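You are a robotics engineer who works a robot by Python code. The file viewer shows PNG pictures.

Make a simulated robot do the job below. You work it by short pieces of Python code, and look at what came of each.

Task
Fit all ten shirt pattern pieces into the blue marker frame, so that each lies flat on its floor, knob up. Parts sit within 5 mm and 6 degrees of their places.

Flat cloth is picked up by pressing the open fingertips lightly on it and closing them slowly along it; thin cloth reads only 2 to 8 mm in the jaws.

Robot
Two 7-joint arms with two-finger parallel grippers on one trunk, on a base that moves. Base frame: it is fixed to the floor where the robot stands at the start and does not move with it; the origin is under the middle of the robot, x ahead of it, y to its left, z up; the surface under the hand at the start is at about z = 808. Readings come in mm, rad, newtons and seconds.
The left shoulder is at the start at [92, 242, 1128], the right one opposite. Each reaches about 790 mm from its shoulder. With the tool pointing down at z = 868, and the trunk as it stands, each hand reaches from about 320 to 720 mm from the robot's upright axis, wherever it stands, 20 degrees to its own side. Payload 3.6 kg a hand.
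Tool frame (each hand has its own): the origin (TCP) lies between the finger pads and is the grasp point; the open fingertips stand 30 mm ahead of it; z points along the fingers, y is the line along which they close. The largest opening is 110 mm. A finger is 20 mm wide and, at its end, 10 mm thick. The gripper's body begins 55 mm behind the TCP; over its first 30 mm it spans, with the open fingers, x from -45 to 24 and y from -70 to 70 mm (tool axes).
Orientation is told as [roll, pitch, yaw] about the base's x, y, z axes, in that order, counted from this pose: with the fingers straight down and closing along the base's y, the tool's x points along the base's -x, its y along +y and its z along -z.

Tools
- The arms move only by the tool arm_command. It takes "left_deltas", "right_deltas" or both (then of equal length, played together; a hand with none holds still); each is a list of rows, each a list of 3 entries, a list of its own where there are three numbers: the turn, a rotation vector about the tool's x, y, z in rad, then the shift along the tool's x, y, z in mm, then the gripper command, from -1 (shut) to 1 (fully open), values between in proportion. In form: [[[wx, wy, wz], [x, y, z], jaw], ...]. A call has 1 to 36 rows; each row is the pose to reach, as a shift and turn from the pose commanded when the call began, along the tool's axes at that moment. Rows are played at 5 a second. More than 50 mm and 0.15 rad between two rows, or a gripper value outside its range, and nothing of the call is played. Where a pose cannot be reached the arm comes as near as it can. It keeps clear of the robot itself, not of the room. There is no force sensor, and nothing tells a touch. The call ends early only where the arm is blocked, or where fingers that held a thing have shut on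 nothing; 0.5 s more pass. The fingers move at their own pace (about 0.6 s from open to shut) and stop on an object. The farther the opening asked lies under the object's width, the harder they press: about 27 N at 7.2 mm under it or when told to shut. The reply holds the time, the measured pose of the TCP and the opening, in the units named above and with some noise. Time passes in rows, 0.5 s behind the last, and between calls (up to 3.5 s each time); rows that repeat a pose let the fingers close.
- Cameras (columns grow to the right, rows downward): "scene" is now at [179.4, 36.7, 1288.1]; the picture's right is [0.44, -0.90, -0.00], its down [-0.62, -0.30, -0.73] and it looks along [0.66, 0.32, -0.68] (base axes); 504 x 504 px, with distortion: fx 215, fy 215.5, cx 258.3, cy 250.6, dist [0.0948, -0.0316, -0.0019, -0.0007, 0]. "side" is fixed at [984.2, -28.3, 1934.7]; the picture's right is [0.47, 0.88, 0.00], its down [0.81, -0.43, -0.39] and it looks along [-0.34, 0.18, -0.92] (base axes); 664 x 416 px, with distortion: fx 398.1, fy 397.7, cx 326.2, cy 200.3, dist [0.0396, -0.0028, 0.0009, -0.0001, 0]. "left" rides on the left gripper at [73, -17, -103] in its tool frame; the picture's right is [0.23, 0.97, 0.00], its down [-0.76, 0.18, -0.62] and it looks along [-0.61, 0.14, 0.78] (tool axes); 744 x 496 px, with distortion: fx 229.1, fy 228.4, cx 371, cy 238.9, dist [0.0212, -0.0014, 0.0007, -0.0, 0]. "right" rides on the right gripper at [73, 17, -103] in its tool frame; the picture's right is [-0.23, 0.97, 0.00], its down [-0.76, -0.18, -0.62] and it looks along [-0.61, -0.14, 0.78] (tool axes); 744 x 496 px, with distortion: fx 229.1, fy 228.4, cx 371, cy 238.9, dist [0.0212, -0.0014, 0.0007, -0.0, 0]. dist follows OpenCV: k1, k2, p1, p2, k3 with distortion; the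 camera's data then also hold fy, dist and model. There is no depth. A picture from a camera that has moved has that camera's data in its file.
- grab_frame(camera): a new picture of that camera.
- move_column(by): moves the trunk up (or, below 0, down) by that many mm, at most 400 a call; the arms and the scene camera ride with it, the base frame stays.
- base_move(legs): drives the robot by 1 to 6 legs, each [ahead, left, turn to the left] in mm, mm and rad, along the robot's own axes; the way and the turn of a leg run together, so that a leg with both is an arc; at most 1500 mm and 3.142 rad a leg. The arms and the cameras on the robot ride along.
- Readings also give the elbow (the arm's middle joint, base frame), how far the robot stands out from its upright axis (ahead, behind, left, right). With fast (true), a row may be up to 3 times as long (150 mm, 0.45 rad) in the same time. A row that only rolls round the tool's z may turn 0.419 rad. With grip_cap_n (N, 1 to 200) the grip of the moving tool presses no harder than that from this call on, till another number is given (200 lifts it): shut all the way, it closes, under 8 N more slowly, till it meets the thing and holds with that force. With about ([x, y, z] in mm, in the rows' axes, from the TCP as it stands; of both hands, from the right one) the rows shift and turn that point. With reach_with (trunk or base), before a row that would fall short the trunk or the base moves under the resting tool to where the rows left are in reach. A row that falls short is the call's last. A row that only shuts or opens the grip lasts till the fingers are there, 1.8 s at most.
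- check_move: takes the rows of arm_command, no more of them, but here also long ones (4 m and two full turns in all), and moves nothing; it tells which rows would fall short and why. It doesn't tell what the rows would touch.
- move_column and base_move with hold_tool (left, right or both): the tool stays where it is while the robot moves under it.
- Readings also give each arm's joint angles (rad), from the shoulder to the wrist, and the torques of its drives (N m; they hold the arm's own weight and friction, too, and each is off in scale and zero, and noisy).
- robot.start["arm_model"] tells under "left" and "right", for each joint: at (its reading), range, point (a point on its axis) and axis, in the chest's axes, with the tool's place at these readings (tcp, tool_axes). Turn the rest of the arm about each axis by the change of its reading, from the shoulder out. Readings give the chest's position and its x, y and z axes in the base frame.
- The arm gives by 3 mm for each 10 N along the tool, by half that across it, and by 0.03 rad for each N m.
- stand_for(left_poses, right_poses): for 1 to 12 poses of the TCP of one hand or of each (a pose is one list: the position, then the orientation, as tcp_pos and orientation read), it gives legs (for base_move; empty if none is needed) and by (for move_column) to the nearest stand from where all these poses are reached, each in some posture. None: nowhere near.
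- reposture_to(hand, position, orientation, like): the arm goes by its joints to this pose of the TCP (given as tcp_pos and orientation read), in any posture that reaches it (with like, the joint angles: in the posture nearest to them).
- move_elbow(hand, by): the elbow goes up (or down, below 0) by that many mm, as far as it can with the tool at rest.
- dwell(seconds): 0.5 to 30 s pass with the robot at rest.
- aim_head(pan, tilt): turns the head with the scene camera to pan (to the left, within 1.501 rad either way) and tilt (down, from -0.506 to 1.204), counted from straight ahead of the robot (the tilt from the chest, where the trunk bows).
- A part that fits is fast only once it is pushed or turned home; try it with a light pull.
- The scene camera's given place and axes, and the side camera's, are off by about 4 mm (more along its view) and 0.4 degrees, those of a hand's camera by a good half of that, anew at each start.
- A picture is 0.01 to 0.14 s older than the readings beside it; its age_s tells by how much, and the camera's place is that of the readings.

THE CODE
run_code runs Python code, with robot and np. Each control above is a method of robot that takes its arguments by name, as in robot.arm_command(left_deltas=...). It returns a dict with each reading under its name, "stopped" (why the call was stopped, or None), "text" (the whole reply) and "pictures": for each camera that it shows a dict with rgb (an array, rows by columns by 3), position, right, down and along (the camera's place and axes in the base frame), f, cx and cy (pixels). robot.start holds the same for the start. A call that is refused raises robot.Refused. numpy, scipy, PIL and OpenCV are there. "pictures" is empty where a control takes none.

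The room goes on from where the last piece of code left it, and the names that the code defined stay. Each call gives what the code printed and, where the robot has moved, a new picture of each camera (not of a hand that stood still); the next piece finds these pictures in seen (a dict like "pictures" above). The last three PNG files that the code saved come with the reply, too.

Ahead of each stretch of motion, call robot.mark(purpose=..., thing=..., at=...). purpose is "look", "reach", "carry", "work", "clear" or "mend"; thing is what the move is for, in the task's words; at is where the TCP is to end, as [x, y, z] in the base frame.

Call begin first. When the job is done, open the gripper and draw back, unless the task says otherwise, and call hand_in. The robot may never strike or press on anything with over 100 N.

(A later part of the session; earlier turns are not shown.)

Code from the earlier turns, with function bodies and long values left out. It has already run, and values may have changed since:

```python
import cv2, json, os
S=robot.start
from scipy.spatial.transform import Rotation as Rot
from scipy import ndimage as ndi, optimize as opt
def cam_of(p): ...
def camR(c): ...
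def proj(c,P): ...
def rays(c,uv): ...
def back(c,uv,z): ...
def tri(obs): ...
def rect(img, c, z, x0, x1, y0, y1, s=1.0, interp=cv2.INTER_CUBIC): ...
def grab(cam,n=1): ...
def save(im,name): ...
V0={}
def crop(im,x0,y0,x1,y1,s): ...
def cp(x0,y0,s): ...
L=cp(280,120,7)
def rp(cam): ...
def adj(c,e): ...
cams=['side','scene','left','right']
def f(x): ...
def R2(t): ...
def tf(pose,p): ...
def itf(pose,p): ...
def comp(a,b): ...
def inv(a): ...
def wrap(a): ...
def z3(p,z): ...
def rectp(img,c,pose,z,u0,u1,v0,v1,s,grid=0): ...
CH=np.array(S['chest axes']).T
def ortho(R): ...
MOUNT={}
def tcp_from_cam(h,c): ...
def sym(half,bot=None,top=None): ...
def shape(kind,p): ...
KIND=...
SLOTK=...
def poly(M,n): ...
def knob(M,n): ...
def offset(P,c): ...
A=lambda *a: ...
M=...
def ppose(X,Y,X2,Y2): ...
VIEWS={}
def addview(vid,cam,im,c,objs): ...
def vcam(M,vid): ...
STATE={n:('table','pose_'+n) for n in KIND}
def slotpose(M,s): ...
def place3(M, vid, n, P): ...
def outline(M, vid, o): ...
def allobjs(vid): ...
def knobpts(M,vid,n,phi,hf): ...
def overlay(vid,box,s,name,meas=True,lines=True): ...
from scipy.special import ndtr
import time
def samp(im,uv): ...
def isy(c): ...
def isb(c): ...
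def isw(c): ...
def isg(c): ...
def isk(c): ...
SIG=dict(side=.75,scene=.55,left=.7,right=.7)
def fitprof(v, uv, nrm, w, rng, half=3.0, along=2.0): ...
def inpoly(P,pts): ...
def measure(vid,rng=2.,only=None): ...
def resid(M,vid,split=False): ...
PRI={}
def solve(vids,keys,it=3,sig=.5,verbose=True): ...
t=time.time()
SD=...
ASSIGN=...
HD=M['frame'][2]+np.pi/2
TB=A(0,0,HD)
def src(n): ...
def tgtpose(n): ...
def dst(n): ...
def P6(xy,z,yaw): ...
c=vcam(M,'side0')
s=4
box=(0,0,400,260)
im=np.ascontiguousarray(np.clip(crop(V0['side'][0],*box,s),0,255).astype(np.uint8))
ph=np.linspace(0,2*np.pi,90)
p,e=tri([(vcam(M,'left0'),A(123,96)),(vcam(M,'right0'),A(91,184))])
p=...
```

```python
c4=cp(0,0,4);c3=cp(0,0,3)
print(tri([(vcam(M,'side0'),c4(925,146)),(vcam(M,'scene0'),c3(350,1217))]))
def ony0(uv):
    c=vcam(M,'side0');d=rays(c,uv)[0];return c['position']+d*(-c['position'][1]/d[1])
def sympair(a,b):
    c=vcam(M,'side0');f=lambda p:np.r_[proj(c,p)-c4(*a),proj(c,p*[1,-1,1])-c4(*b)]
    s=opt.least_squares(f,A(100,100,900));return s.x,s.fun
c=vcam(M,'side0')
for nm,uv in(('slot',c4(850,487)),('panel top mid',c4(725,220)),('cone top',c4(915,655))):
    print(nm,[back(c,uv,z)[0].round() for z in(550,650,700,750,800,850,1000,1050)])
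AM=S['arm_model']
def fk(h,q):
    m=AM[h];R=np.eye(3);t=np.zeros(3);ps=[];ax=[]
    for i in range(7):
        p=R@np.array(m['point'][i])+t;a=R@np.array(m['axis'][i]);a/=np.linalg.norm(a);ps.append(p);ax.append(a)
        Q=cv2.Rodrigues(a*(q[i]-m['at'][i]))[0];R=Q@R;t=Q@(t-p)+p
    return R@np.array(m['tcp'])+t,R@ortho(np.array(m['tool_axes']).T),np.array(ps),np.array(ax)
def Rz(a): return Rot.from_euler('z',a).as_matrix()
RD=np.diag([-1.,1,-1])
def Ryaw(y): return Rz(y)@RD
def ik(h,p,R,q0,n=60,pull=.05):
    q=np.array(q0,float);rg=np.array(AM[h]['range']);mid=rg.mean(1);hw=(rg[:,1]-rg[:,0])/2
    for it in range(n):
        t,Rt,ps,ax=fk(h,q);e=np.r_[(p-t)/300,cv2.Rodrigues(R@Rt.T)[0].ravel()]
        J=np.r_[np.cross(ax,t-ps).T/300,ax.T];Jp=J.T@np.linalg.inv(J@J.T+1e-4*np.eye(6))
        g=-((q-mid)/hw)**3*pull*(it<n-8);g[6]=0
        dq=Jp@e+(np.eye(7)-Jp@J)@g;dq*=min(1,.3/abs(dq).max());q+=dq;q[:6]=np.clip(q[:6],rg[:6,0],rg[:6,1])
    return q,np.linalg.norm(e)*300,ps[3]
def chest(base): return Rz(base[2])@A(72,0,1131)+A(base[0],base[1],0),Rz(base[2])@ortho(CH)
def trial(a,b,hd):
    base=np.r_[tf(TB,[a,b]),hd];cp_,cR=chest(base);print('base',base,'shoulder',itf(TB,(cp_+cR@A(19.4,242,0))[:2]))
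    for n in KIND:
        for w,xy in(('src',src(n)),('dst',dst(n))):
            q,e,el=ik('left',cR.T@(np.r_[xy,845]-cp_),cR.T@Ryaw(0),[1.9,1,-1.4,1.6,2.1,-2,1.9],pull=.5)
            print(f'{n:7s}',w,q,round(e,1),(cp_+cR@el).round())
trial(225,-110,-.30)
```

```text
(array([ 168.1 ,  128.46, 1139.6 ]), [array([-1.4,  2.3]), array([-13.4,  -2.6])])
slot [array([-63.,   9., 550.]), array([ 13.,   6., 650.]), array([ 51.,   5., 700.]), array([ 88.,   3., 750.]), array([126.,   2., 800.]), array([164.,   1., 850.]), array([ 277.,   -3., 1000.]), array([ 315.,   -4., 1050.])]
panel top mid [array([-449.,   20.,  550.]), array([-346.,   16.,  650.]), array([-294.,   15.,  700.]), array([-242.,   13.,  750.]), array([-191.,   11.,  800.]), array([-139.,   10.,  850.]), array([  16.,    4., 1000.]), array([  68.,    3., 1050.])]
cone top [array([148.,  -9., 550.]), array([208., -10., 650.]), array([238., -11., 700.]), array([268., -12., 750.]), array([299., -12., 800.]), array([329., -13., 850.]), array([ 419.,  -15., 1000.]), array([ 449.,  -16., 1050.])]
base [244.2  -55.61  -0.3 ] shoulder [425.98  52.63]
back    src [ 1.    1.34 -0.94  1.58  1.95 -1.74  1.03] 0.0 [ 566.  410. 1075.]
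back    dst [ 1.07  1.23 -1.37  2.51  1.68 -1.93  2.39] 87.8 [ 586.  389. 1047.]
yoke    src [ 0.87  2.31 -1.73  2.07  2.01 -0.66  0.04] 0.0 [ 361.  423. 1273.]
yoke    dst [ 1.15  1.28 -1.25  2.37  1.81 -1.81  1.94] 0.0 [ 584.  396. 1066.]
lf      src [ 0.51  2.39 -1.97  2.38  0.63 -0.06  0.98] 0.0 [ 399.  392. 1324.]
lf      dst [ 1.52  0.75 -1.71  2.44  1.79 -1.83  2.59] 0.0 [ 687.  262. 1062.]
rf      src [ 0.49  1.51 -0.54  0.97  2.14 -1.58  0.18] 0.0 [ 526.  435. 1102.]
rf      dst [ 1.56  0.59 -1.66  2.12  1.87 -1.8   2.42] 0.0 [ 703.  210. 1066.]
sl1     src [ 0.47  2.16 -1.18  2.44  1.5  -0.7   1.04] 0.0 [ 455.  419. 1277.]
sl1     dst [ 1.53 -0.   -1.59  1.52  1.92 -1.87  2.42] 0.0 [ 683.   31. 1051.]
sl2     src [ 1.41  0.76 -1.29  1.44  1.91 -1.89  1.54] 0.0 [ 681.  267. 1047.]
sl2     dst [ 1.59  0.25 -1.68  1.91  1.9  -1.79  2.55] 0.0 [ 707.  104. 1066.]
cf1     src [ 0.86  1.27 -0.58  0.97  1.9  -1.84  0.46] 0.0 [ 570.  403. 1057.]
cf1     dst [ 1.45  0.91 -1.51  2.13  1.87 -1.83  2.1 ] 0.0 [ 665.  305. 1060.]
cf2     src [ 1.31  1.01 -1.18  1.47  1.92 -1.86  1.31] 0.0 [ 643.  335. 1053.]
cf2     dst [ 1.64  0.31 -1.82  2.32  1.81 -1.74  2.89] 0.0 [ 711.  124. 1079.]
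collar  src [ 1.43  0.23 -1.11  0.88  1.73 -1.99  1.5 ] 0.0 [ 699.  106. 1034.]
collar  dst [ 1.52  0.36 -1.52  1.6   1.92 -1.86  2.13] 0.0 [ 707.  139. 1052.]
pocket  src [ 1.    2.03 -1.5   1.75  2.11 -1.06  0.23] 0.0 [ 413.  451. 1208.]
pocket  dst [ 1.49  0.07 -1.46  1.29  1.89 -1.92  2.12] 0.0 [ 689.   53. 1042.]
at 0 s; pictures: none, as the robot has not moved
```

```python
trial(185,-135,0)
CMD={h:tcp_from_cam(h,V0[h][1]) for h in('left','right')}
JAW={'left':1.,'right':1.}
def jaw(mm): return 2*mm/110-1
def yawof(R): Q=R@RD; return np.arctan2(Q[1,0],Q[0,0])
def sst(t): t=np.clip(t,0,1); return t*t*(3-2*t)
def ramp(t,a=.25):
    t=np.clip(t,0,1);v=1/(1-a)
    return np.where(t<a,v*t*t/(2*a),np.where(t>1-a,1-v*(1-t)**2/(2*a),v*(t-a/2)))
def path(h,p1,R1,dyaw=None,ztop=None,nup=0,ndn=0,j1=None,vmax=42,wmax=.135,nmin=3,start=None):
    # lift, travel and descent blended into one curve
    p0,R0=start or CMD[h];p1=np.array(p1,float)
    dy=wrap(yawof(R1)-yawof(R0))
    if dyaw is not None: dy=dyaw+wrap(dy-dyaw)
    rv=Rot.from_matrix((Rz(dy)@R0).T@R1).as_rotvec()
    D=np.linalg.norm((p1-p0)[:2 if ztop is not None else 3])
    nt=int(np.ceil(max(D/vmax/.75,abs(dy)/wmax/.75,nmin)));n=nup+nt+ndn;out=[]
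    j0=JAW[h];j1=j0 if j1 is None else j1
    for i in range(1,n+1):
        s=float(ramp((i-nup)/nt));p=p0+s*(p1-p0)
        if ztop is not None: p[2]=p0[2]+(ztop-p0[2])*sst(i/(nup+2))+(p1[2]-ztop)*sst((i-(n-ndn-2))/(ndn+2))
        out.append((p,Rz(dy*s)@R0@Rot.from_rotvec(rv*s).as_matrix(),j0+(j1-j0)*min(1,s*1.5)))
    return out
def rows(h,pl):
    p0,R0=CMD[h];return [[Rot.from_matrix(R0.T@R).as_rotvec().tolist(),(R0.T@(p-p0)).tolist(),float(j)] for p,R,j in pl]
LOG=[]
def play(check=False,**pl):
    n=max(len(v) for v in pl.values());pl={h:v+[v[-1]]*(n-len(v)) for h,v in pl.items()}
    a={h+'_deltas':rows(h,v) for h,v in pl.items()}
    if check: r=robot.check_move(**a);print(r['text']);return r
    r=robot.arm_command(**a)
    for h,v in pl.items():
        CMD[h]=(v[-1][0].copy(),v[-1][1].copy());JAW[h]=v[-1][2]
        pc=r['pictures'].get(h) or robot.grab_frame(camera=h)['pictures'][h]
        p,R=tcp_from_cam(h,cam_of(pc));er=Rot.from_matrix(R@CMD[h][1].T).as_rotvec()*1e3
        LOG.append((h,CMD[h],(p,R),r[h+'_joint angles'],r[h+'_joint torques']))
        print(h,'t',r['time'],'tcp',p,'yaw %.4f'%yawof(R),'off',p-CMD[h][0],er,'gap',r[h+'_finger_gap'],'stopped',r['stopped'])
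        print('   q',r[h+'_joint angles'],'tq',r[h+'_joint torques'],'elbow',r[h+'_elbow'],'chest',r['chest position'])
    if r['stopped']: print(r['text'])
    global LAST;LAST=r
    return r
pl=path('left',np.r_[src('lf'),880],Ryaw(M['pose_lf'][2]),j1=jaw(40))
pr=path('right',A(390,-370,1010),Ryaw(-.3))
pl=path('left',np.r_[src('lf'),880],Ryaw(M['pose_lf'][2]),j1=jaw(40),nmin=len(pr))
print(len(pl),len(pr));r=play(check=True,left=pl,right=pr);print({k:v for k,v in r.items() if k!='pictures'})
```

```text
base [210.98 -89.1    0.  ] shoulder [328.95  79.76]
back    src [ 1.35  0.68 -1.01  0.98  1.79 -1.97  0.84] 0.0 [ 543.  330. 1036.]
back    dst [ 1.46  0.9  -1.6   2.38  1.81 -1.84  2.07] 0.0 [ 507.  379. 1059.]
yoke    src [ 0.69  1.89 -1.07  1.9   1.99 -1.12  0.36] 0.0 [ 280.  457. 1199.]
yoke    dst [ 1.46  0.85 -1.49  1.99  1.89 -1.83  1.71] 0.0 [ 518.  369. 1059.]
lf      src [ 0.53  2.2  -1.29  2.32  1.66 -0.63  0.43] 0.0 [ 258.  421. 1283.]
lf      dst [ 1.58  0.5  -1.69  2.13  1.87 -1.79  2.2 ] 0.0 [ 583.  278. 1068.]
rf      src [ 1.35  0.76 -0.33  0.44  1.17 -1.96  0.05] 34.9 [ 546.  346. 1094.]
rf      dst [ 1.56  0.28 -1.62  1.78  1.92 -1.82  2.08] 0.0 [ 602.  212. 1060.]
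sl1     src [ 0.71  1.52 -0.8   2.16  1.84 -1.61  1.12] 0.0 [ 338.  463. 1104.]
sl1     dst [ 1.45 -0.32 -1.5   1.14  1.85 -1.95  2.08] 0.0 [ 575.   27. 1038.]
sl2     src [ 1.44  0.07 -0.95  0.63  1.55 -1.98  1.08] 0.0 [ 603.  152. 1040.]
sl2     dst [ 1.54 -0.01 -1.63  1.6   1.92 -1.85  2.21] 0.0 [ 605.  119. 1054.]
cf1     src [ 1.48  0.61 -0.5   0.33  1.16 -1.89  0.16] 54.0 [ 579.  299. 1111.]
cf1     dst [ 1.52  0.51 -1.53  1.72  1.92 -1.84  1.79] 0.0 [ 580.  279. 1056.]
cf2     src [ 1.41  0.29 -0.9   0.7   1.58 -2.    0.92] 0.0 [ 594.  221. 1036.]
cf2     dst [ 1.62  0.17 -1.77  2.09  1.87 -1.75  2.49] 0.0 [ 610.  177. 1075.]
collar  src [ 1.6  -0.34 -0.92  0.08  1.24 -1.67  0.94] 71.4 [ 595.   59. 1067.]
collar  dst [ 1.46 -0.07 -1.4   1.1   1.84 -1.95  1.77] 0.0 [ 598.  103. 1038.]
pocket  src [ 0.83  1.42 -0.78  1.44  1.98 -1.69  0.5 ] 0.0 [ 359.  458. 1084.]
pocket  dst [ 1.43 -0.4  -1.23  0.64  1.63 -1.94  1.63] 17.9 [ 566.    5. 1044.]
10 10
every row is in reach
{'stopped': None, 'text': 'every row is in reach', 'every row is in reach': ''}
at 0 s; pictures: scene, side
```

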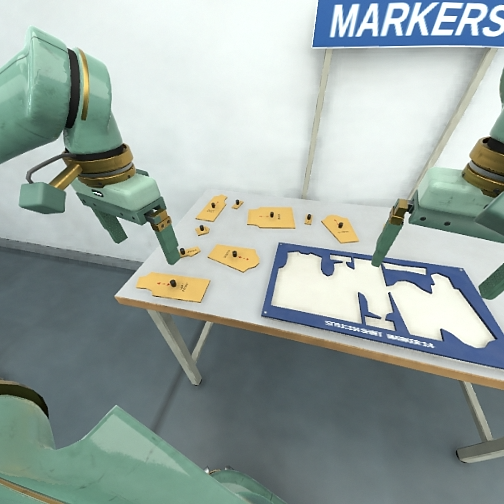

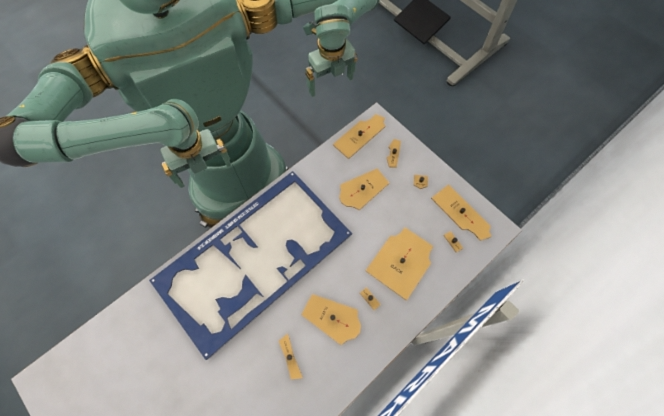

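```python
robot.mark(purpose='reach',thing='left front pattern piece',at=[*map(float,src('lf')),843.])
r=play(left=pl,right=pr)
NV=[0]
def look(cam='left',n=3,tag=None,loose=1.):
    im,c,_=grab(cam,n);NV[0]+=1;vid=tag or f'{cam}{NV[0]}';addview(vid,cam,im,c,STATE)
    if cam in('left','right'): VIEWS[vid]['tcp']=tcp_from_cam(cam,c)
    else: VIEWS[vid]['objs']={k:v for k,v in STATE.items() if v[0]!='hand'}
    M['v_'+vid]=np.zeros(6);PRI['v_'+vid]=(np.zeros(6),loose*A(.1,.1,.1,.2,.2,.2))
    return vid
v=look();v2=look('right')
for rng in(4.,2.,1.5):
    for vid in (v,v2) if rng>1.6 else VIEWS: measure(vid,rng)
    SD=solve(list(VIEWS),list(M),3)
def show(keys):
    for k in keys: print(k,M[k],SD.get(k,''))
show(['zt','th','ffl','fdep','kr','kh','clr','cam_left','cam_right','cam_side','cam_scene','pose_lf','kn_front','frame','v_'+v,'v_'+v2,'bias_left'])
overlay(v,(0,0,744,330),2.2,'a.png');save(crop(VIEWS[v]['im'],300,80,480,280,7),'b.png')
```

```text
left t 3.0 tcp [408.13 410.45 879.83] yaw 0.2790 off [ 0.38  0.78 -0.17] [-1.85  1.61 -0.79] gap 39.6 stopped None
   q [1.248, 1.442, -1.197, 2.046, 1.998, -1.772, 1.426] tq [8.02, 5.19, 8.77, 0.61, 0.06, -0.05, -0.06] elbow [156.6, 548.8, 1102.8] chest [73.3, -0.8, 1130.8]
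right t 3.0 tcp [ 390.08 -370.14 1010.75] yaw -0.3002 off [ 0.08 -0.14  0.75] [ 2.75  2.25 -0.19] gap 110.2 stopped None
   q [2.409, 1.403, -2.0, 2.166, -2.072, 2.066, -2.787] tq [7.27, -6.79, 8.64, -2.53, 0.0, 0.1, 0.01] elbow [162.8, -546.7, 1162.9] chest [73.3, -0.8, 1130.8]
{'side0': (284, 0.12), 'scene0': (228, 0.12), 'left0': (272, 0.16), 'right0': (346, 0.13), 'left1': (170, 0.18), 'right2': (221, 0.21)}
{'side0': (284, 0.12), 'scene0': (228, 0.13), 'left0': (272, 0.16), 'right0': (346, 0.13), 'left1': (174, 0.14), 'right2': (231, 0.2)}
{'side0': (281, 0.09), 'scene0': (227, 0.13), 'left0': (270, 0.14), 'right0': (343, 0.11), 'left1': (168, 0.13), 'right2': (208, 0.12)}
zt [802.6] [1.39]
th [3.9] [0.42]
ffl [6.98] [0.38]
fdep [5.87] [0.27]
kr [6.42] [0.16]
kh [17.64] [0.28]
clr [0.91] [0.16]
cam_left [ 0.73  0.27  0.63 -1.95  1.64  0.45] [0.8  0.84 1.19 0.9  0.67 0.8 ]
cam_right [ 0.99  1.82  0.98 -3.67 -1.2  -4.19] [0.73 0.92 1.22 0.84 0.8  0.81]
cam_side [ 0.2  -2.45  3.74 -1.24  3.42 -1.65] [2.01 2.18 1.53 1.77 1.55 1.1 ]
cam_scene [-3.17  4.77 -0.22  1.58 -2.43 -1.45] [1.04 1.2  1.16 1.32 1.43 0.83]
pose_lf [405.33 412.54   0.28] [0.73 0.7  0.  ]
kn_front [ 2.07 -2.51] [0.26 0.23]
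frame [620.49 -65.44  -1.34] [0.93 0.83 0.  ]
v_left1 [ 0.05 -0.11  0.01  0.16  0.18  0.11] [0.1  0.09 0.1  0.19 0.19 0.19]
v_right2 [-0.01 -0.08  0.    0.11 -0.04 -0.06] [0.1  0.1  0.1  0.19 0.19 0.19]
bias_left [ 0.1  -0.03 -0.04] [0.06 0.06 0.08]
at 3 s; pictures: scene, right, left, side, a.png, b.png
```

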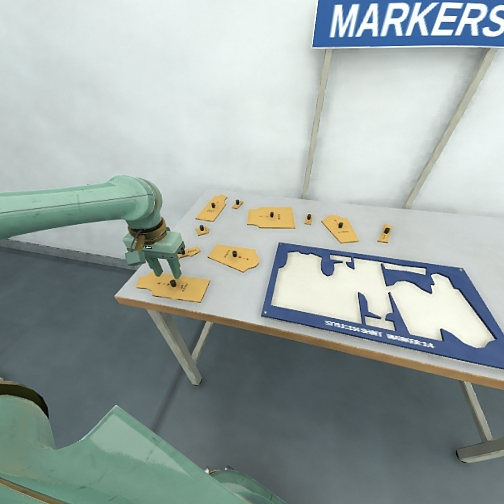

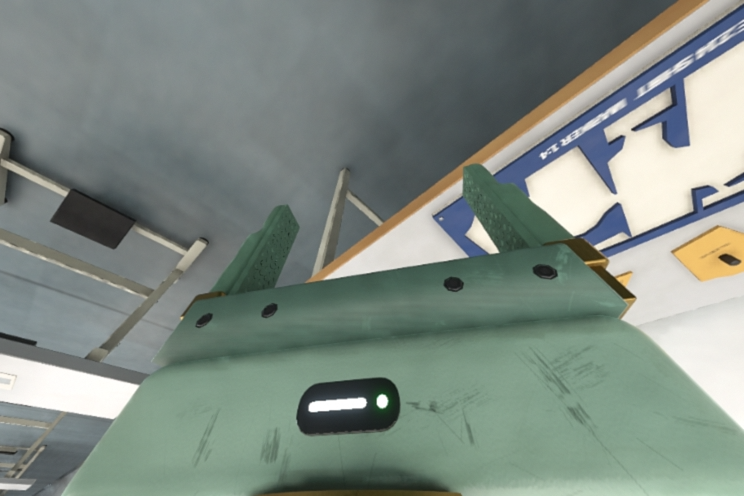

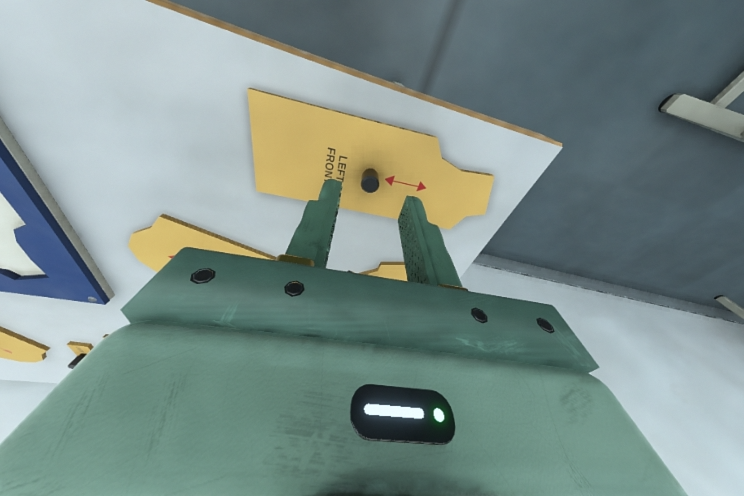

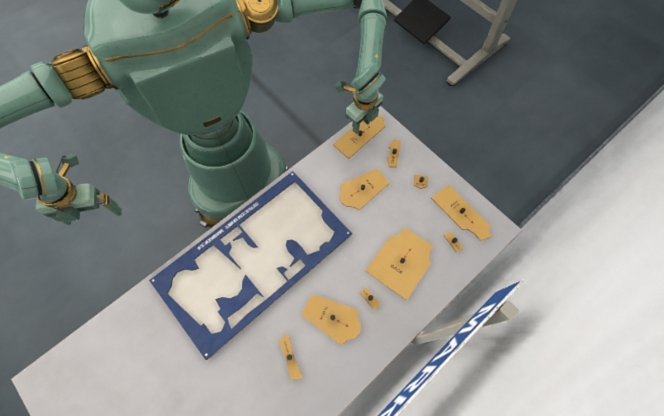

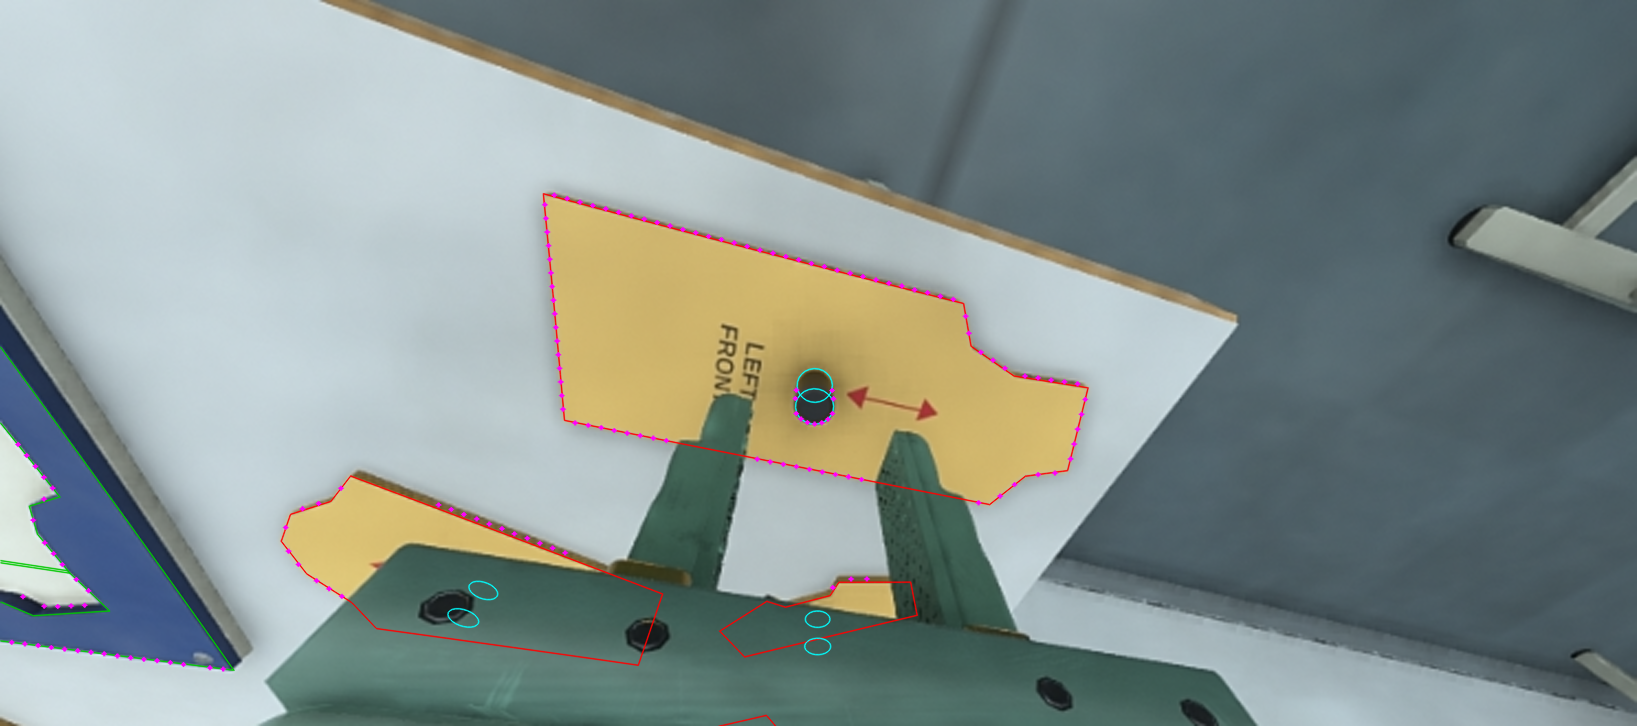

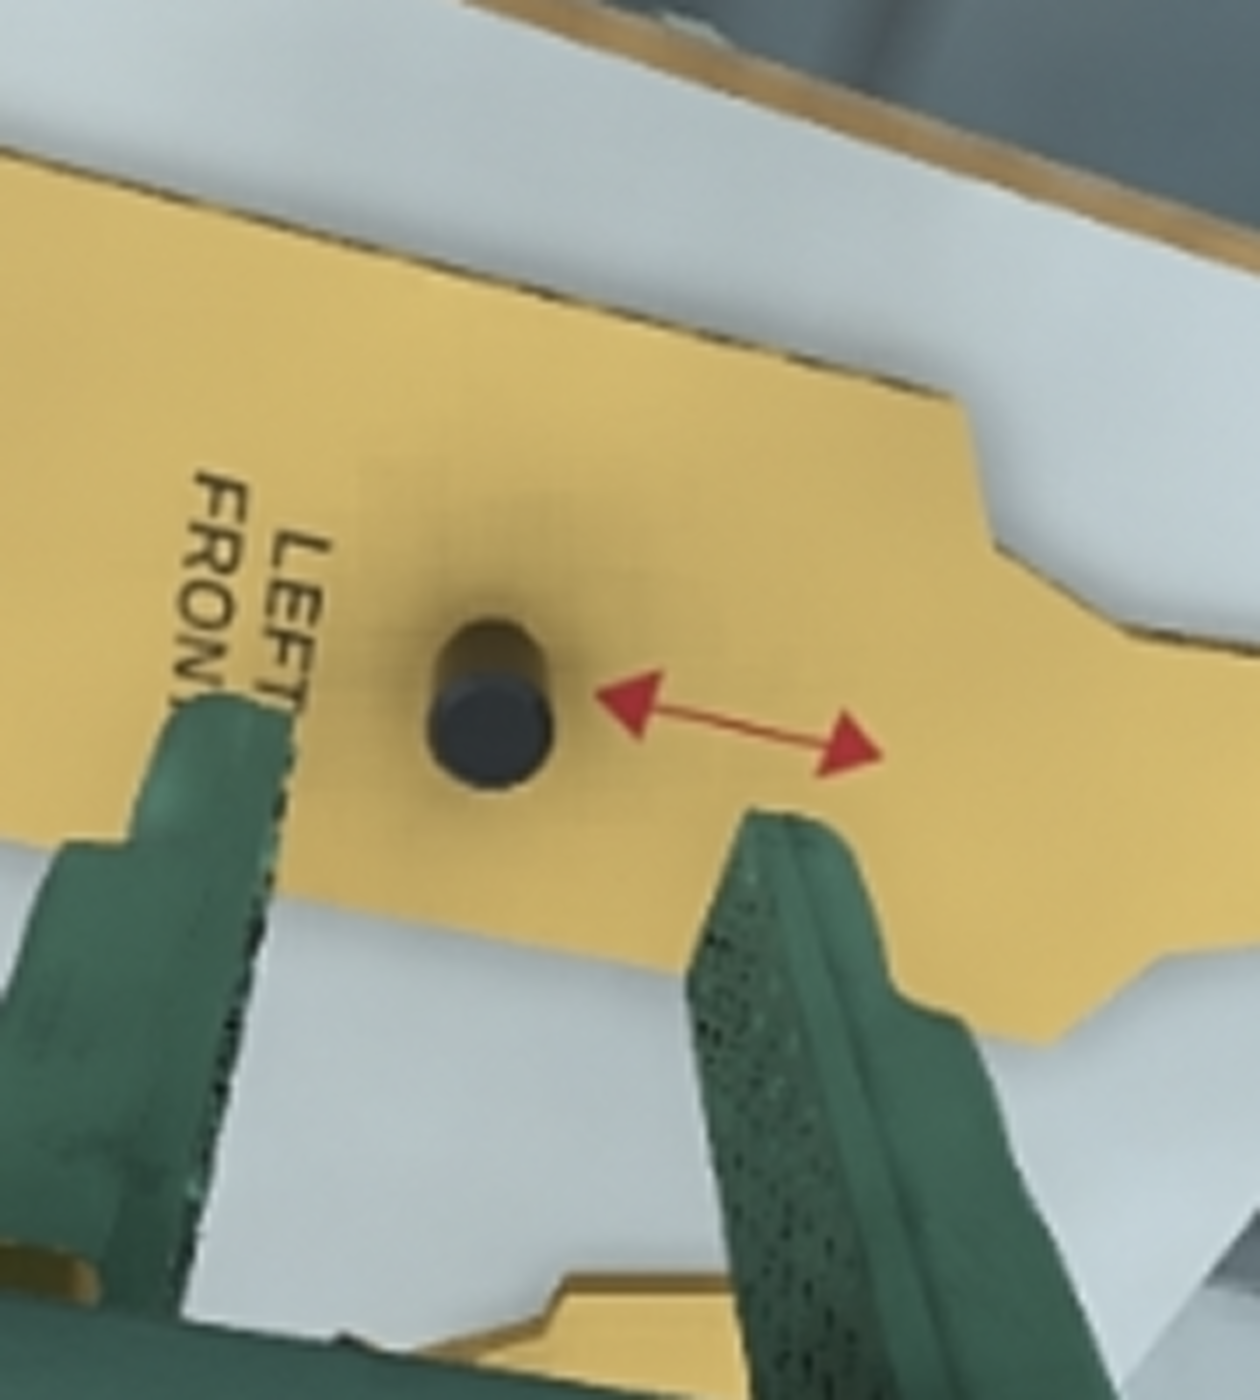

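```python
_measure0=measure
def measure(vid,rng=2.,only=None):
    _measure0(vid,rng,only)
    out=[]
    for m in VIEWS[vid]['meas']:
        if m['o']=='outer':
            k=m['w']<.1
            if not k.any(): continue
            m={a:(b[k] if isinstance(b,np.ndarray) else b) for a,b in m.items()}
        out.append(m)
    VIEWS[vid]['meas']=out
def isk(c): return (c.max(-1)<100)&(c.max(-1)-c.min(-1)<60)&~isg(c)
vs=look('scene')
for rng in(1.5,1.5):
    for vid in VIEWS: measure(vid,rng)
    SD=solve(list(VIEWS),list(M),3)
show(['zt','th','ffl','fdep','kr','kh','clr','cam_left','pose_lf','kn_front','frame','v_'+v,'bias_left'])
def intool(vid,uv,z=30):
    c=vcam(M,vid);p,R=tcp_from_cam(VIEWS[vid]['cam'],VIEWS[vid]['c']);o=R.T@(c['position']-p);d=R.T@rays(c,uv)[0];return o+d*(z-o[2])/d[2]
B=cp(300,80,7)
for uv in(B(748,808),B(686,985),B(293,710)): print(intool(v,uv))
for uv in(L(1247,604),L(1162,765),L(17,341)): print(intool('left0',uv))
im,c,_=grab('side',3);save(crop(im,80,0,320,240,5),'a.png')
```

```text
{'side0': (251, 0.08), 'scene0': (201, 0.08), 'left0': (244, 0.13), 'right0': (311, 0.09), 'left1': (186, 0.12), 'right2': (199, 0.08), 'scene3': (207, 0.08)}
{'side0': (250, 0.08), 'scene0': (201, 0.05), 'left0': (242, 0.13), 'right0': (312, 0.09), 'left1': (187, 0.1), 'right2': (199, 0.08), 'scene3': (206, 0.1)}
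zt [801.67] [1.37]
th [5.27] [0.35]
ffl [8.22] [0.33]
fdep [5.62] [0.28]
kr [6.23] [0.12]
kh [17.3] [0.27]
clr [0.92] [0.15]
cam_left [ 0.86  0.32  0.64 -1.4   1.4   0.28] [0.8  0.83 1.18 0.88 0.66 0.8 ]
pose_lf [405.22 412.67   0.28] [0.73 0.7  0.  ]
kn_front [ 2.26 -2.55] [0.18 0.21]
frame [619.5  -65.52  -1.34] [0.98 0.83 0.  ]
v_left1 [ 0.04 -0.11 -0.    0.17  0.17  0.08] [0.1  0.09 0.1  0.19 0.19 0.19]
bias_left [ 0.03  0.   -0.04] [0.06 0.06 0.08]
[10.05 22.29 30.  ]
[-9.95 22.63 30.  ]
[ 10.02 -19.75  30.  ]
[ 9.98 57.93 30.  ]
[-9.37 58.2  30.  ]
[  9.68 -55.17  30.  ]
at 3 s; pictures: a.png
```

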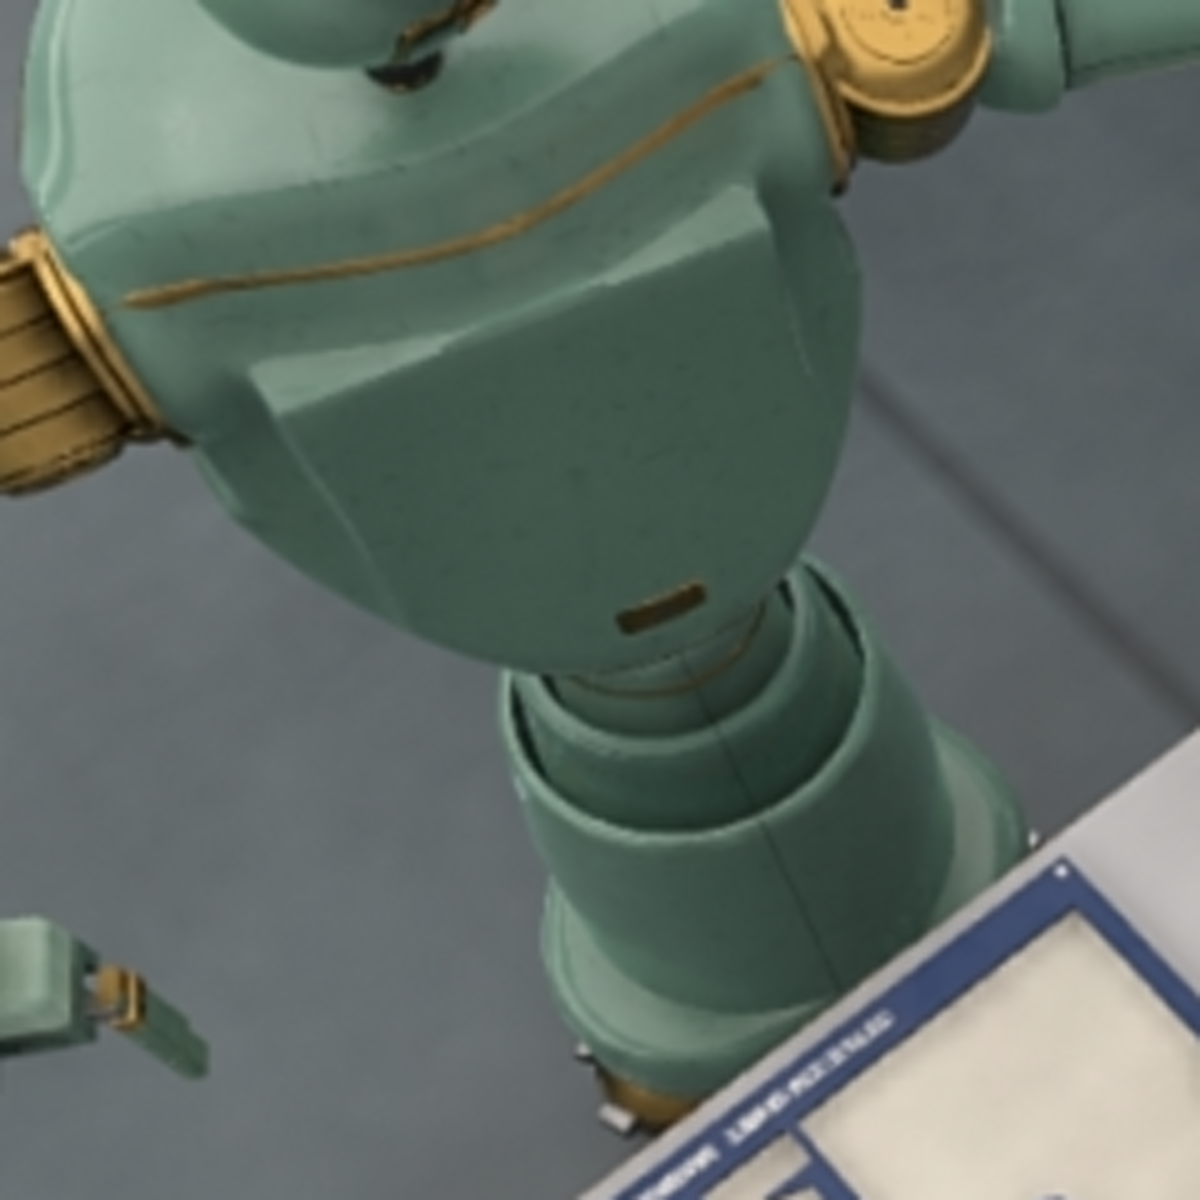

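```python
PRI['cam_left'][0][0]=-.45;PRI['cam_left'][1][0]=.4
SD=solve(list(VIEWS),list(M),2,verbose=False);show(['zt','th','cam_left','pose_lf'])
def ztop(): return float((M['zt']+M['th'])[0])
def cur(h='left'): return [l for l in LOG if l[0]==h][-1][2]
def aim(p,R,h='left'):
    # commanded pose that brings the measured pose to (p,R)
    pm,Rm=cur(h);pc,Rc_=CMD[h];return pc+(np.array(p)-pm),R@Rm.T@Rc_
def grasp(n):
    robot.mark(purpose='reach',thing=NAME[n],at=[*map(float,src(n)),ztop()+35])
    p,R=aim(np.r_[src(n),ztop()+35],Ryaw(yawof(cur()[1])));p0,R0=CMD['left'];pl=[]
    for s,sz in((.6,.25),(1,.6),(1,.88),(1,1)):
        q=p0+s*(p-p0);q[2]=p0[2]+sz*(p[2]-p0[2]);pl.append((q,R,JAW['left']))
    pl.append((p,R,-1.));return play(left=pl)
NAME=dict(back='back pattern piece',yoke='yoke pattern piece',lf='left front pattern piece',rf='right front pattern piece',sl1='first sleeve pattern piece',sl2='second sleeve pattern piece',cf1='first cuff pattern piece',cf2='second cuff pattern piece',collar='collar pattern piece',pocket='pocket pattern piece')
r=grasp('lf')
def inhand(n,key,like=None):
    if like is None:
        p,R=cur();q=M[STATE[n][1]];t=(R.T@(np.r_[q[:2],ztop()]-p))*[-1,1,-1]
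        Q=RD@R.T@Rz(q[2]);a=np.arctan2(Q[1,0],Q[0,0]);tl=Rot.from_matrix(Q@Rz(-a)).as_rotvec()
        like=A(t[0],t[1],a,t[2],tl[0],tl[1])
    M[key]=like.copy();PRI[key]=(like.copy(),A(2,2,.03,.3,.01,.01));STATE[n]=('hand',key)
M['pose_lf_g']=M['pose_lf'].copy();STATE['lf']=('table','pose_lf_g')
v=look()
for rng in(3.,1.5):
    measure(v,rng);SD=solve(list(VIEWS),list(M),2)
show(['zt','th','ffl','fdep','kr','kh','clr','cam_left','pose_lf','pose_lf_g','kn_front','frame','v_'+v,'bias_left'])
print('knob in tool',cur()[1].T@(np.r_[tf(M['pose_lf_g'],knob(M,'lf')),ztop()]-cur()[0]),(M['pose_lf_g'][2]-M['pose_lf'][2])*1e3)
overlay(v,(150,40,600,300),3.6,'a.png')
```

```text
zt [801.69] [1.37]
th [5.27] [0.35]
cam_left [-0.23  0.23  0.63 -2.25  1.54  0.87] [0.37 0.83 1.18 0.68 0.66 0.7 ]
pose_lf [405.77 411.82   0.28] [0.64 0.43 0.  ]
left t 4.6 tcp [408.14 409.35 841.65] yaw 0.2798 off [-0.12  0.16 -0.47] [-0.4  -2.99  0.05] gap 13.2 stopped None
   q [1.169, 1.415, -1.23, 2.019, 1.869, -1.648, 1.381] tq [7.77, 5.4, 8.64, 0.98, 0.12, -0.15, -0.03] elbow [161.0, 545.3, 1094.2] chest [73.3, -0.8, 1130.8]
{'side0': (250, 0.08), 'scene0': (201, 0.05), 'left0': (242, 0.13), 'right0': (312, 0.09), 'left1': (187, 0.1), 'right2': (199, 0.08), 'scene3': (206, 0.09), 'left4': (144, 0.1)}
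{'side0': (250, 0.08), 'scene0': (201, 0.05), 'left0': (242, 0.13), 'right0': (312, 0.09), 'left1': (187, 0.12), 'right2': (199, 0.08), 'scene3': (206, 0.09), 'left4': (149, 0.08)}
zt [800.94] [1.34]
th [5.18] [0.31]
ffl [8.22] [0.31]
fdep [5.64] [0.27]
kr [6.19] [0.11]
kh [17.43] [0.24]
clr [0.88] [0.15]
cam_left [-0.21  0.62  1.07 -1.31  1.63  0.93] [0.37 0.82 1.17 0.61 0.63 0.7 ]
pose_lf [406.19 411.94   0.28] [0.61 0.43 0.  ]
pose_lf_g [405.92 411.55   0.28] [0.6  0.44 0.  ]
kn_front [ 2.27 -2.39] [0.16 0.19]
frame [620.3  -66.66  -1.34] [0.94 0.54 0.  ]
v_left4 [-0.02  0.13 -0.08 -0.06 -0.   -0.05] [0.1  0.09 0.09 0.19 0.19 0.19]
bias_left [ 0.04 -0.   -0.04] [0.06 0.06 0.07]
knob in tool [-0.58  0.34 35.54] 0.36928192461338494
at 5 s; pictures: scene, left, side, a.png
```

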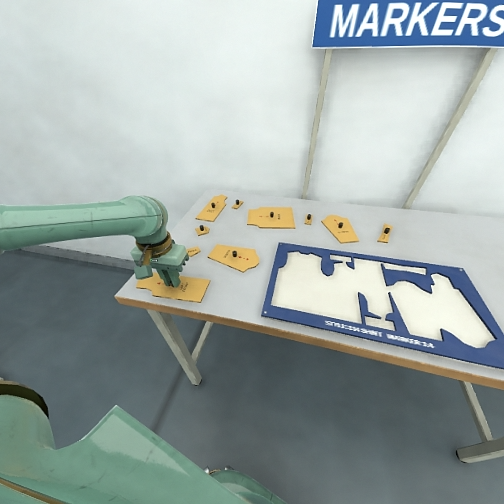

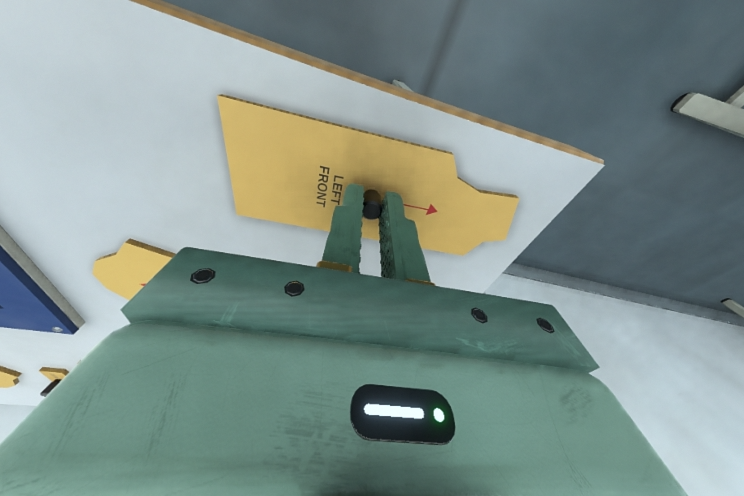

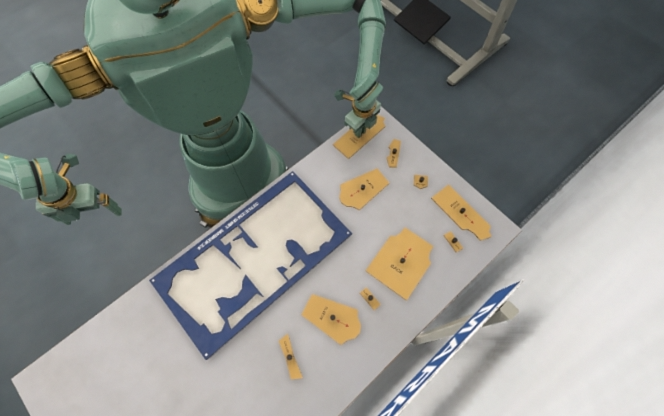

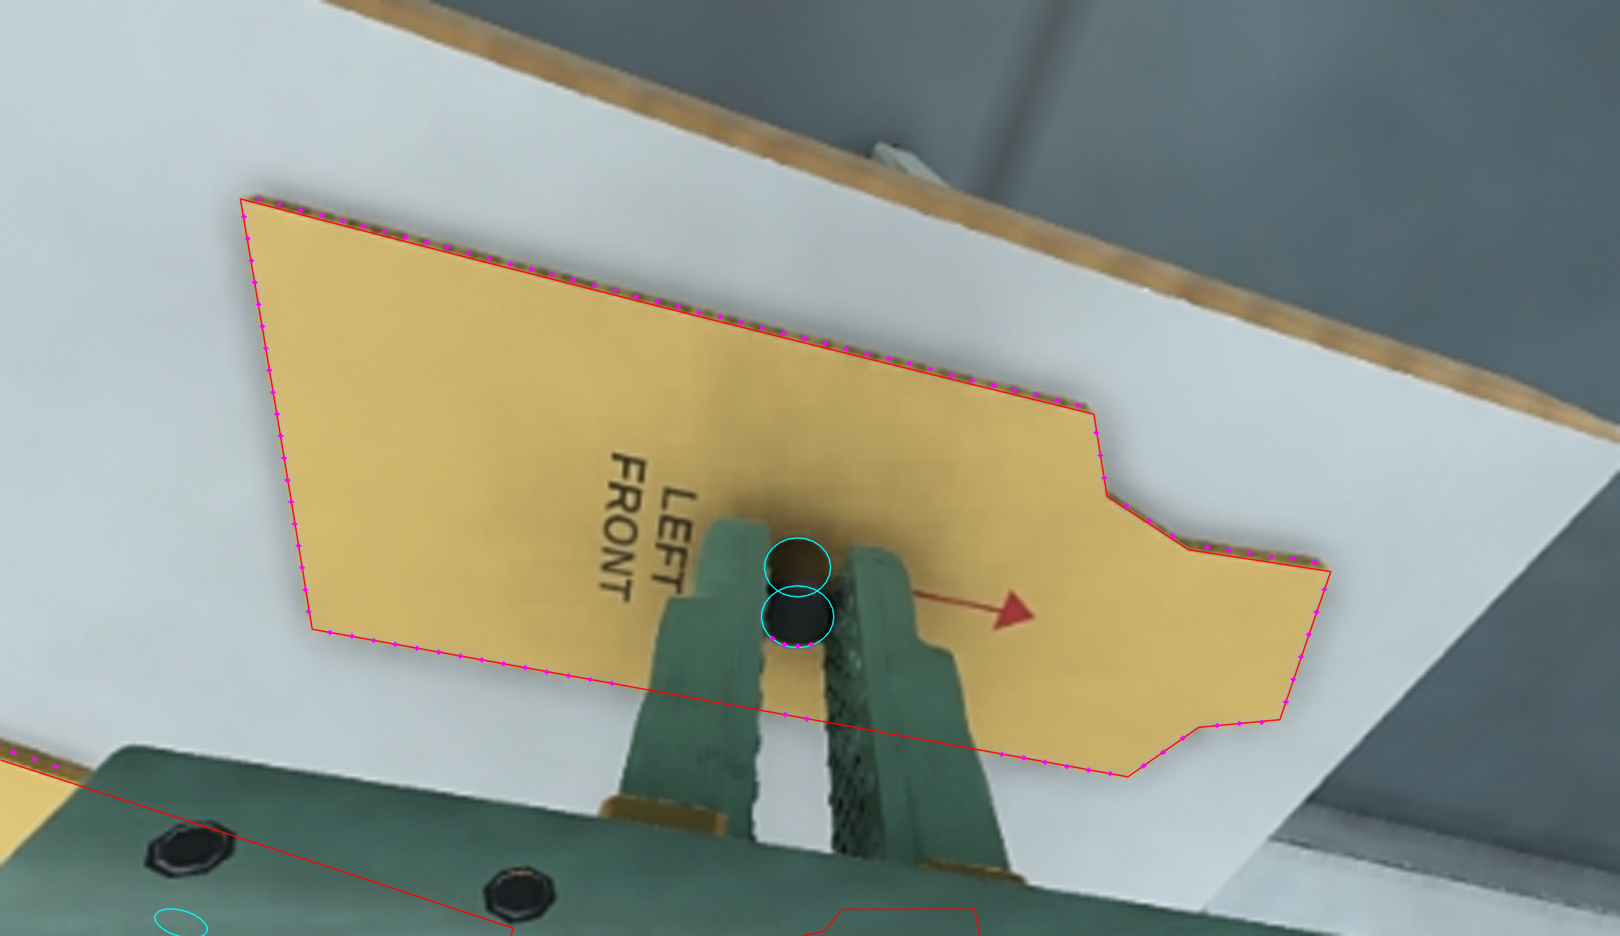

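```python
inhand('lf','hand_lf');print(M['hand_lf'])
robot.mark(purpose='carry',thing=NAME['lf'],at=[*map(float,dst('lf')),850.])
p0,R0=CMD['left']
r=play(left=[(p0+A(0,0,z),R0,-1.) for z in(10,32,53,62)])
def drive(legs):
    before={h:tcp_from_cam(h,grab(h)[1]) for h in CMD}
    r=robot.base_move(legs=legs);print(r['text'])
    for h in CMD:
        p,R=tcp_from_cam(h,grab(h)[1]);Q=Rz(wrap(yawof(R)-yawof(before[h][1])))
        CMD[h]=(p+Q@(CMD[h][0]-before[h][0]),Q@CMD[h][1]);LOG.append((h,CMD[h],(p,R),r[h+'_joint angles'],r[h+'_joint torques']))
        print(h,p,yawof(R))
    return r
if not r['stopped'] and r['left_finger_gap']>10:
    r=drive([[208,-89,0]])
```

```text
[ -1.7    2.73   0.   -35.53  -0.     0.  ]
left t 5.9 tcp [406.57 409.55 905.45] yaw 0.2792 off [-1.68  0.36  1.32] [ 0.92 -2.15 -0.52] gap 13.2 stopped None
   q [1.281, 1.454, -1.152, 2.066, 2.075, -1.859, 1.473] tq [8.41, 4.23, 9.28, 0.13, 0.16, -0.13, -0.1] elbow [153.2, 548.9, 1108.2] chest [73.2, -0.7, 1130.8]
time: 8.9
left_tcp_pos: [616.0, 322.5, 905.4]
left_orientation: [-0.002, -0.003, 0.283]
left_finger_gap: 13.2
left_joint angles: [1.281, 1.452, -1.152, 2.065, 2.075, -1.859, 1.471]
left_joint torques: [7.61, 4.98, 9.13, 0.49, -0.05, 0.02, -0.08]
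left_elbow: [360.9, 460.5, 1107.8]
right_tcp_pos: [601.5, -457.8, 1011.4]
right_orientation: [0.001, 0.003, -0.297]
right_finger_gap: 110.2
right_joint angles: [2.409, 1.403, -2.0, 2.166, -2.072, 2.066, -2.787]
right_joint torques: [6.62, -6.2, 8.11, -2.08, -0.13, 0.04, 0.1]
right_elbow: [375.4, -632.9, 1162.8]
trunk travel left (down, up): [-245.0, 518.0]
robot x, y, heading: [210.3, -87.7, 0.0]
stands out: [463.0, 320.0, 615.0, 614.0]
chest position: [281.9, -88.4, 1130.9]
chest axes: [[0.9795, 0.0032, -0.2015], [-0.0032, 1.0, 0.0], [0.2015, 0.0007, 0.9795]]
head pan, tilt: [0.452, 0.752]
left [616.47 322.88 904.9 ] 0.281135491692917
right [ 601.22 -457.73 1012.32] -0.29721224329262014
at 9 s; pictures: scene, right, left, side
```

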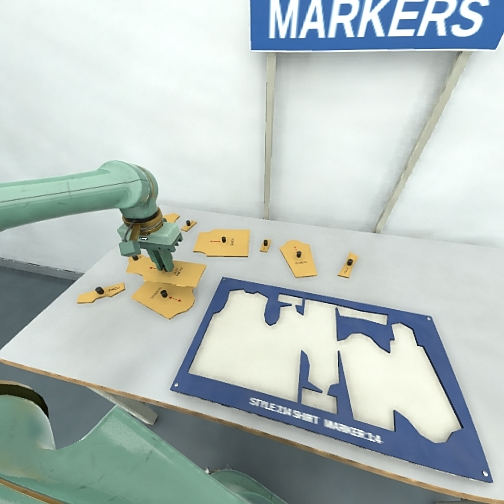

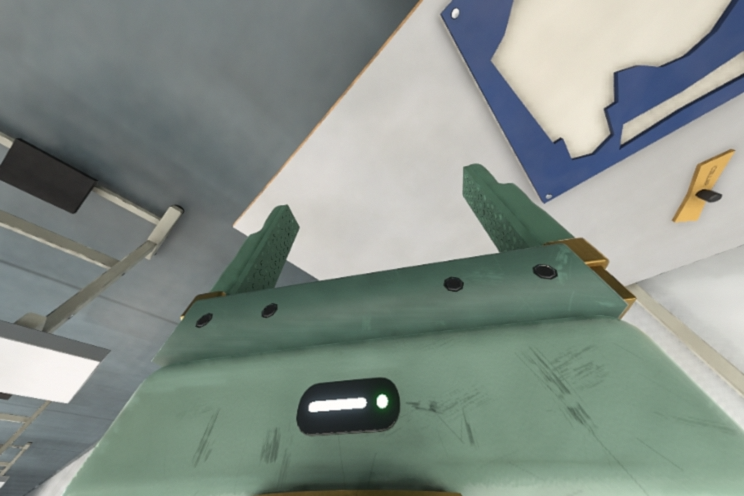

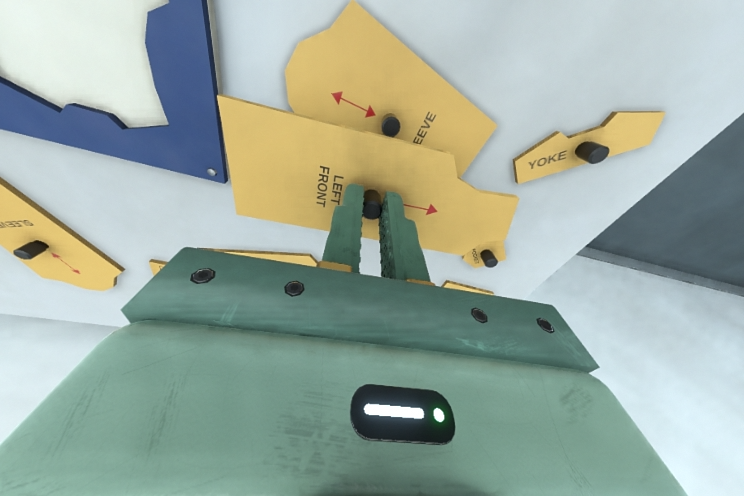

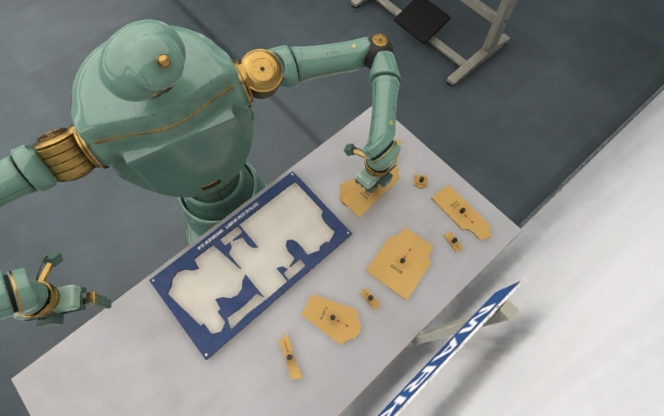

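```python
def sub(m,k): return {a:(b[k] if isinstance(b,np.ndarray) else b) for a,b in m.items()}
def measure(vid,rng=2.,only=None):
    _measure0(vid,rng,only)
    v=VIEWS[vid];c=vcam(M,vid);occ=[]
    for n,st in v['objs'].items():
        if st[0] in('hand','frame'):
            W,dn,_=outline(M,vid,n);W=np.concatenate([np.linspace(a,b,8,endpoint=False) for a,b in zip(W,np.roll(W,-1,0))])
            for Q in(proj(c,W),proj(c,W+dn)):
                Q=Q[Q[:,0]>-5000]
                if len(Q)>2: occ.append((n,Q))
    out=[]
    for m in v['meas']:
        k=np.ones(len(m['uv']),bool)
        if m['o']=='outer': k&=m['w']<.1
        if m['kind']=='k': k&=m['hf']>0
        for n,Q in occ:
            if n!=m['o'] and v['objs'].get(m['o'],[''])[0]!='hand': k&=inpoly(Q,m['uv'])<-(3+rng)
        if k.any(): out.append(sub(m,k))
    v['meas']=out
new=[look(),look('right'),look('scene')]
t=time.time()
for rng in(3.,1.5):
    for vid in new: measure(vid,rng)
    SD=solve(list(VIEWS),list(M),2)
print(time.time()-t)
show(['zt','th','ffl','fdep','kr','kh','clr','cam_left','hand_lf','frame','bias_left']+['v_'+x for x in new]);print(M['hand_lf'][[2,4,5]]*1e3,PRI['hand_lf'][0][[2,4,5]]*1e3)
overlay(new[0],(0,0,744,330),2.2,'a.png');overlay(new[1],(420,0,744,240),5,'b.png')
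def zrim(): return float((M['zt']+M['ffl']+M['fdep'])[0])
def zfloor(): return float((M['zt']+M['ffl'])[0])
def tool_for(n,zbot,tp=None):
    # tool pose that holds piece n level over its slot with its underside at zbot
    q=M[STATE[n][1]];tp=tgtpose(n) if tp is None else tp
    Q=cv2.Rodrigues(A(q[4],q[5],0))[0]@Rz(q[2]);R=Rz(tp[2])@Q.T@RD
    return np.r_[tp[:2],zbot+M['th'][0]]-R@(A(q[0],q[1],q[3])*[-1,1,-1]),R
p,R=tool_for('lf',zrim()+10);print(p,yawof(R))
pl=path('left',p,R,ztop=895,ndn=2);print(len(pl));play(check=True,left=pl)
```

```text
{'side0': (250, 0.09), 'scene0': (201, 0.08), 'left0': (242, 0.17), 'right0': (312, 0.11), 'left1': (187, 0.13), 'right2': (199, 0.11), 'scene3': (206, 0.09), 'left4': (149, 0.09), 'left5': (338, 0.13), 'right6': (171, 0.21), 'scene7': (274, 0.12)}
{'side0': (250, 0.08), 'scene0': (201, 0.08), 'left0': (242, 0.18), 'right0': (312, 0.11), 'left1': (187, 0.13), 'right2': (199, 0.12), 'scene3': (206, 0.09), 'left4': (149, 0.09), 'left5': (337, 0.11), 'right6': (174, 0.14), 'scene7': (290, 0.09)}
5.601961612701416
zt [800.86] [0.42]
th [5.25] [0.25]
ffl [8.22] [0.25]
fdep [5.94] [0.21]
kr [6.37] [0.09]
kh [17.52] [0.17]
clr [0.93] [0.11]
cam_left [-0.53  1.14  1.15 -0.64  2.04 -0.45] [0.34 0.43 0.41 0.49 0.36 0.39]
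hand_lf [ -1.03   2.34   0.   -35.56   0.     0.01] [0.47 0.43 0.   0.29 0.   0.  ]
frame [621.39 -66.98  -1.34] [0.56 0.38 0.  ]
bias_left [ 0.03 -0.04 -0.07] [0.06 0.06 0.07]
v_left5 [-0.01  0.2  -0.   -0.2  -0.04 -0.33] [0.09 0.09 0.09 0.19 0.18 0.18]
v_right6 [-0.11 -0.27  0.04  0.31 -0.23 -0.42] [0.09 0.09 0.09 0.19 0.19 0.19]
v_scene7 [-0.05 -0.03  0.01  0.09 -0.13  0.  ] [0.09 0.09 0.1  0.17 0.17 0.19]
[3.42 0.1  5.62] [ 1.52 -0.12  4.82]
[591.22  -8.59 865.84] -1.3421667824342816
19
every row is in reach
at 9 s; pictures: scene, side, a.png, b.png
```

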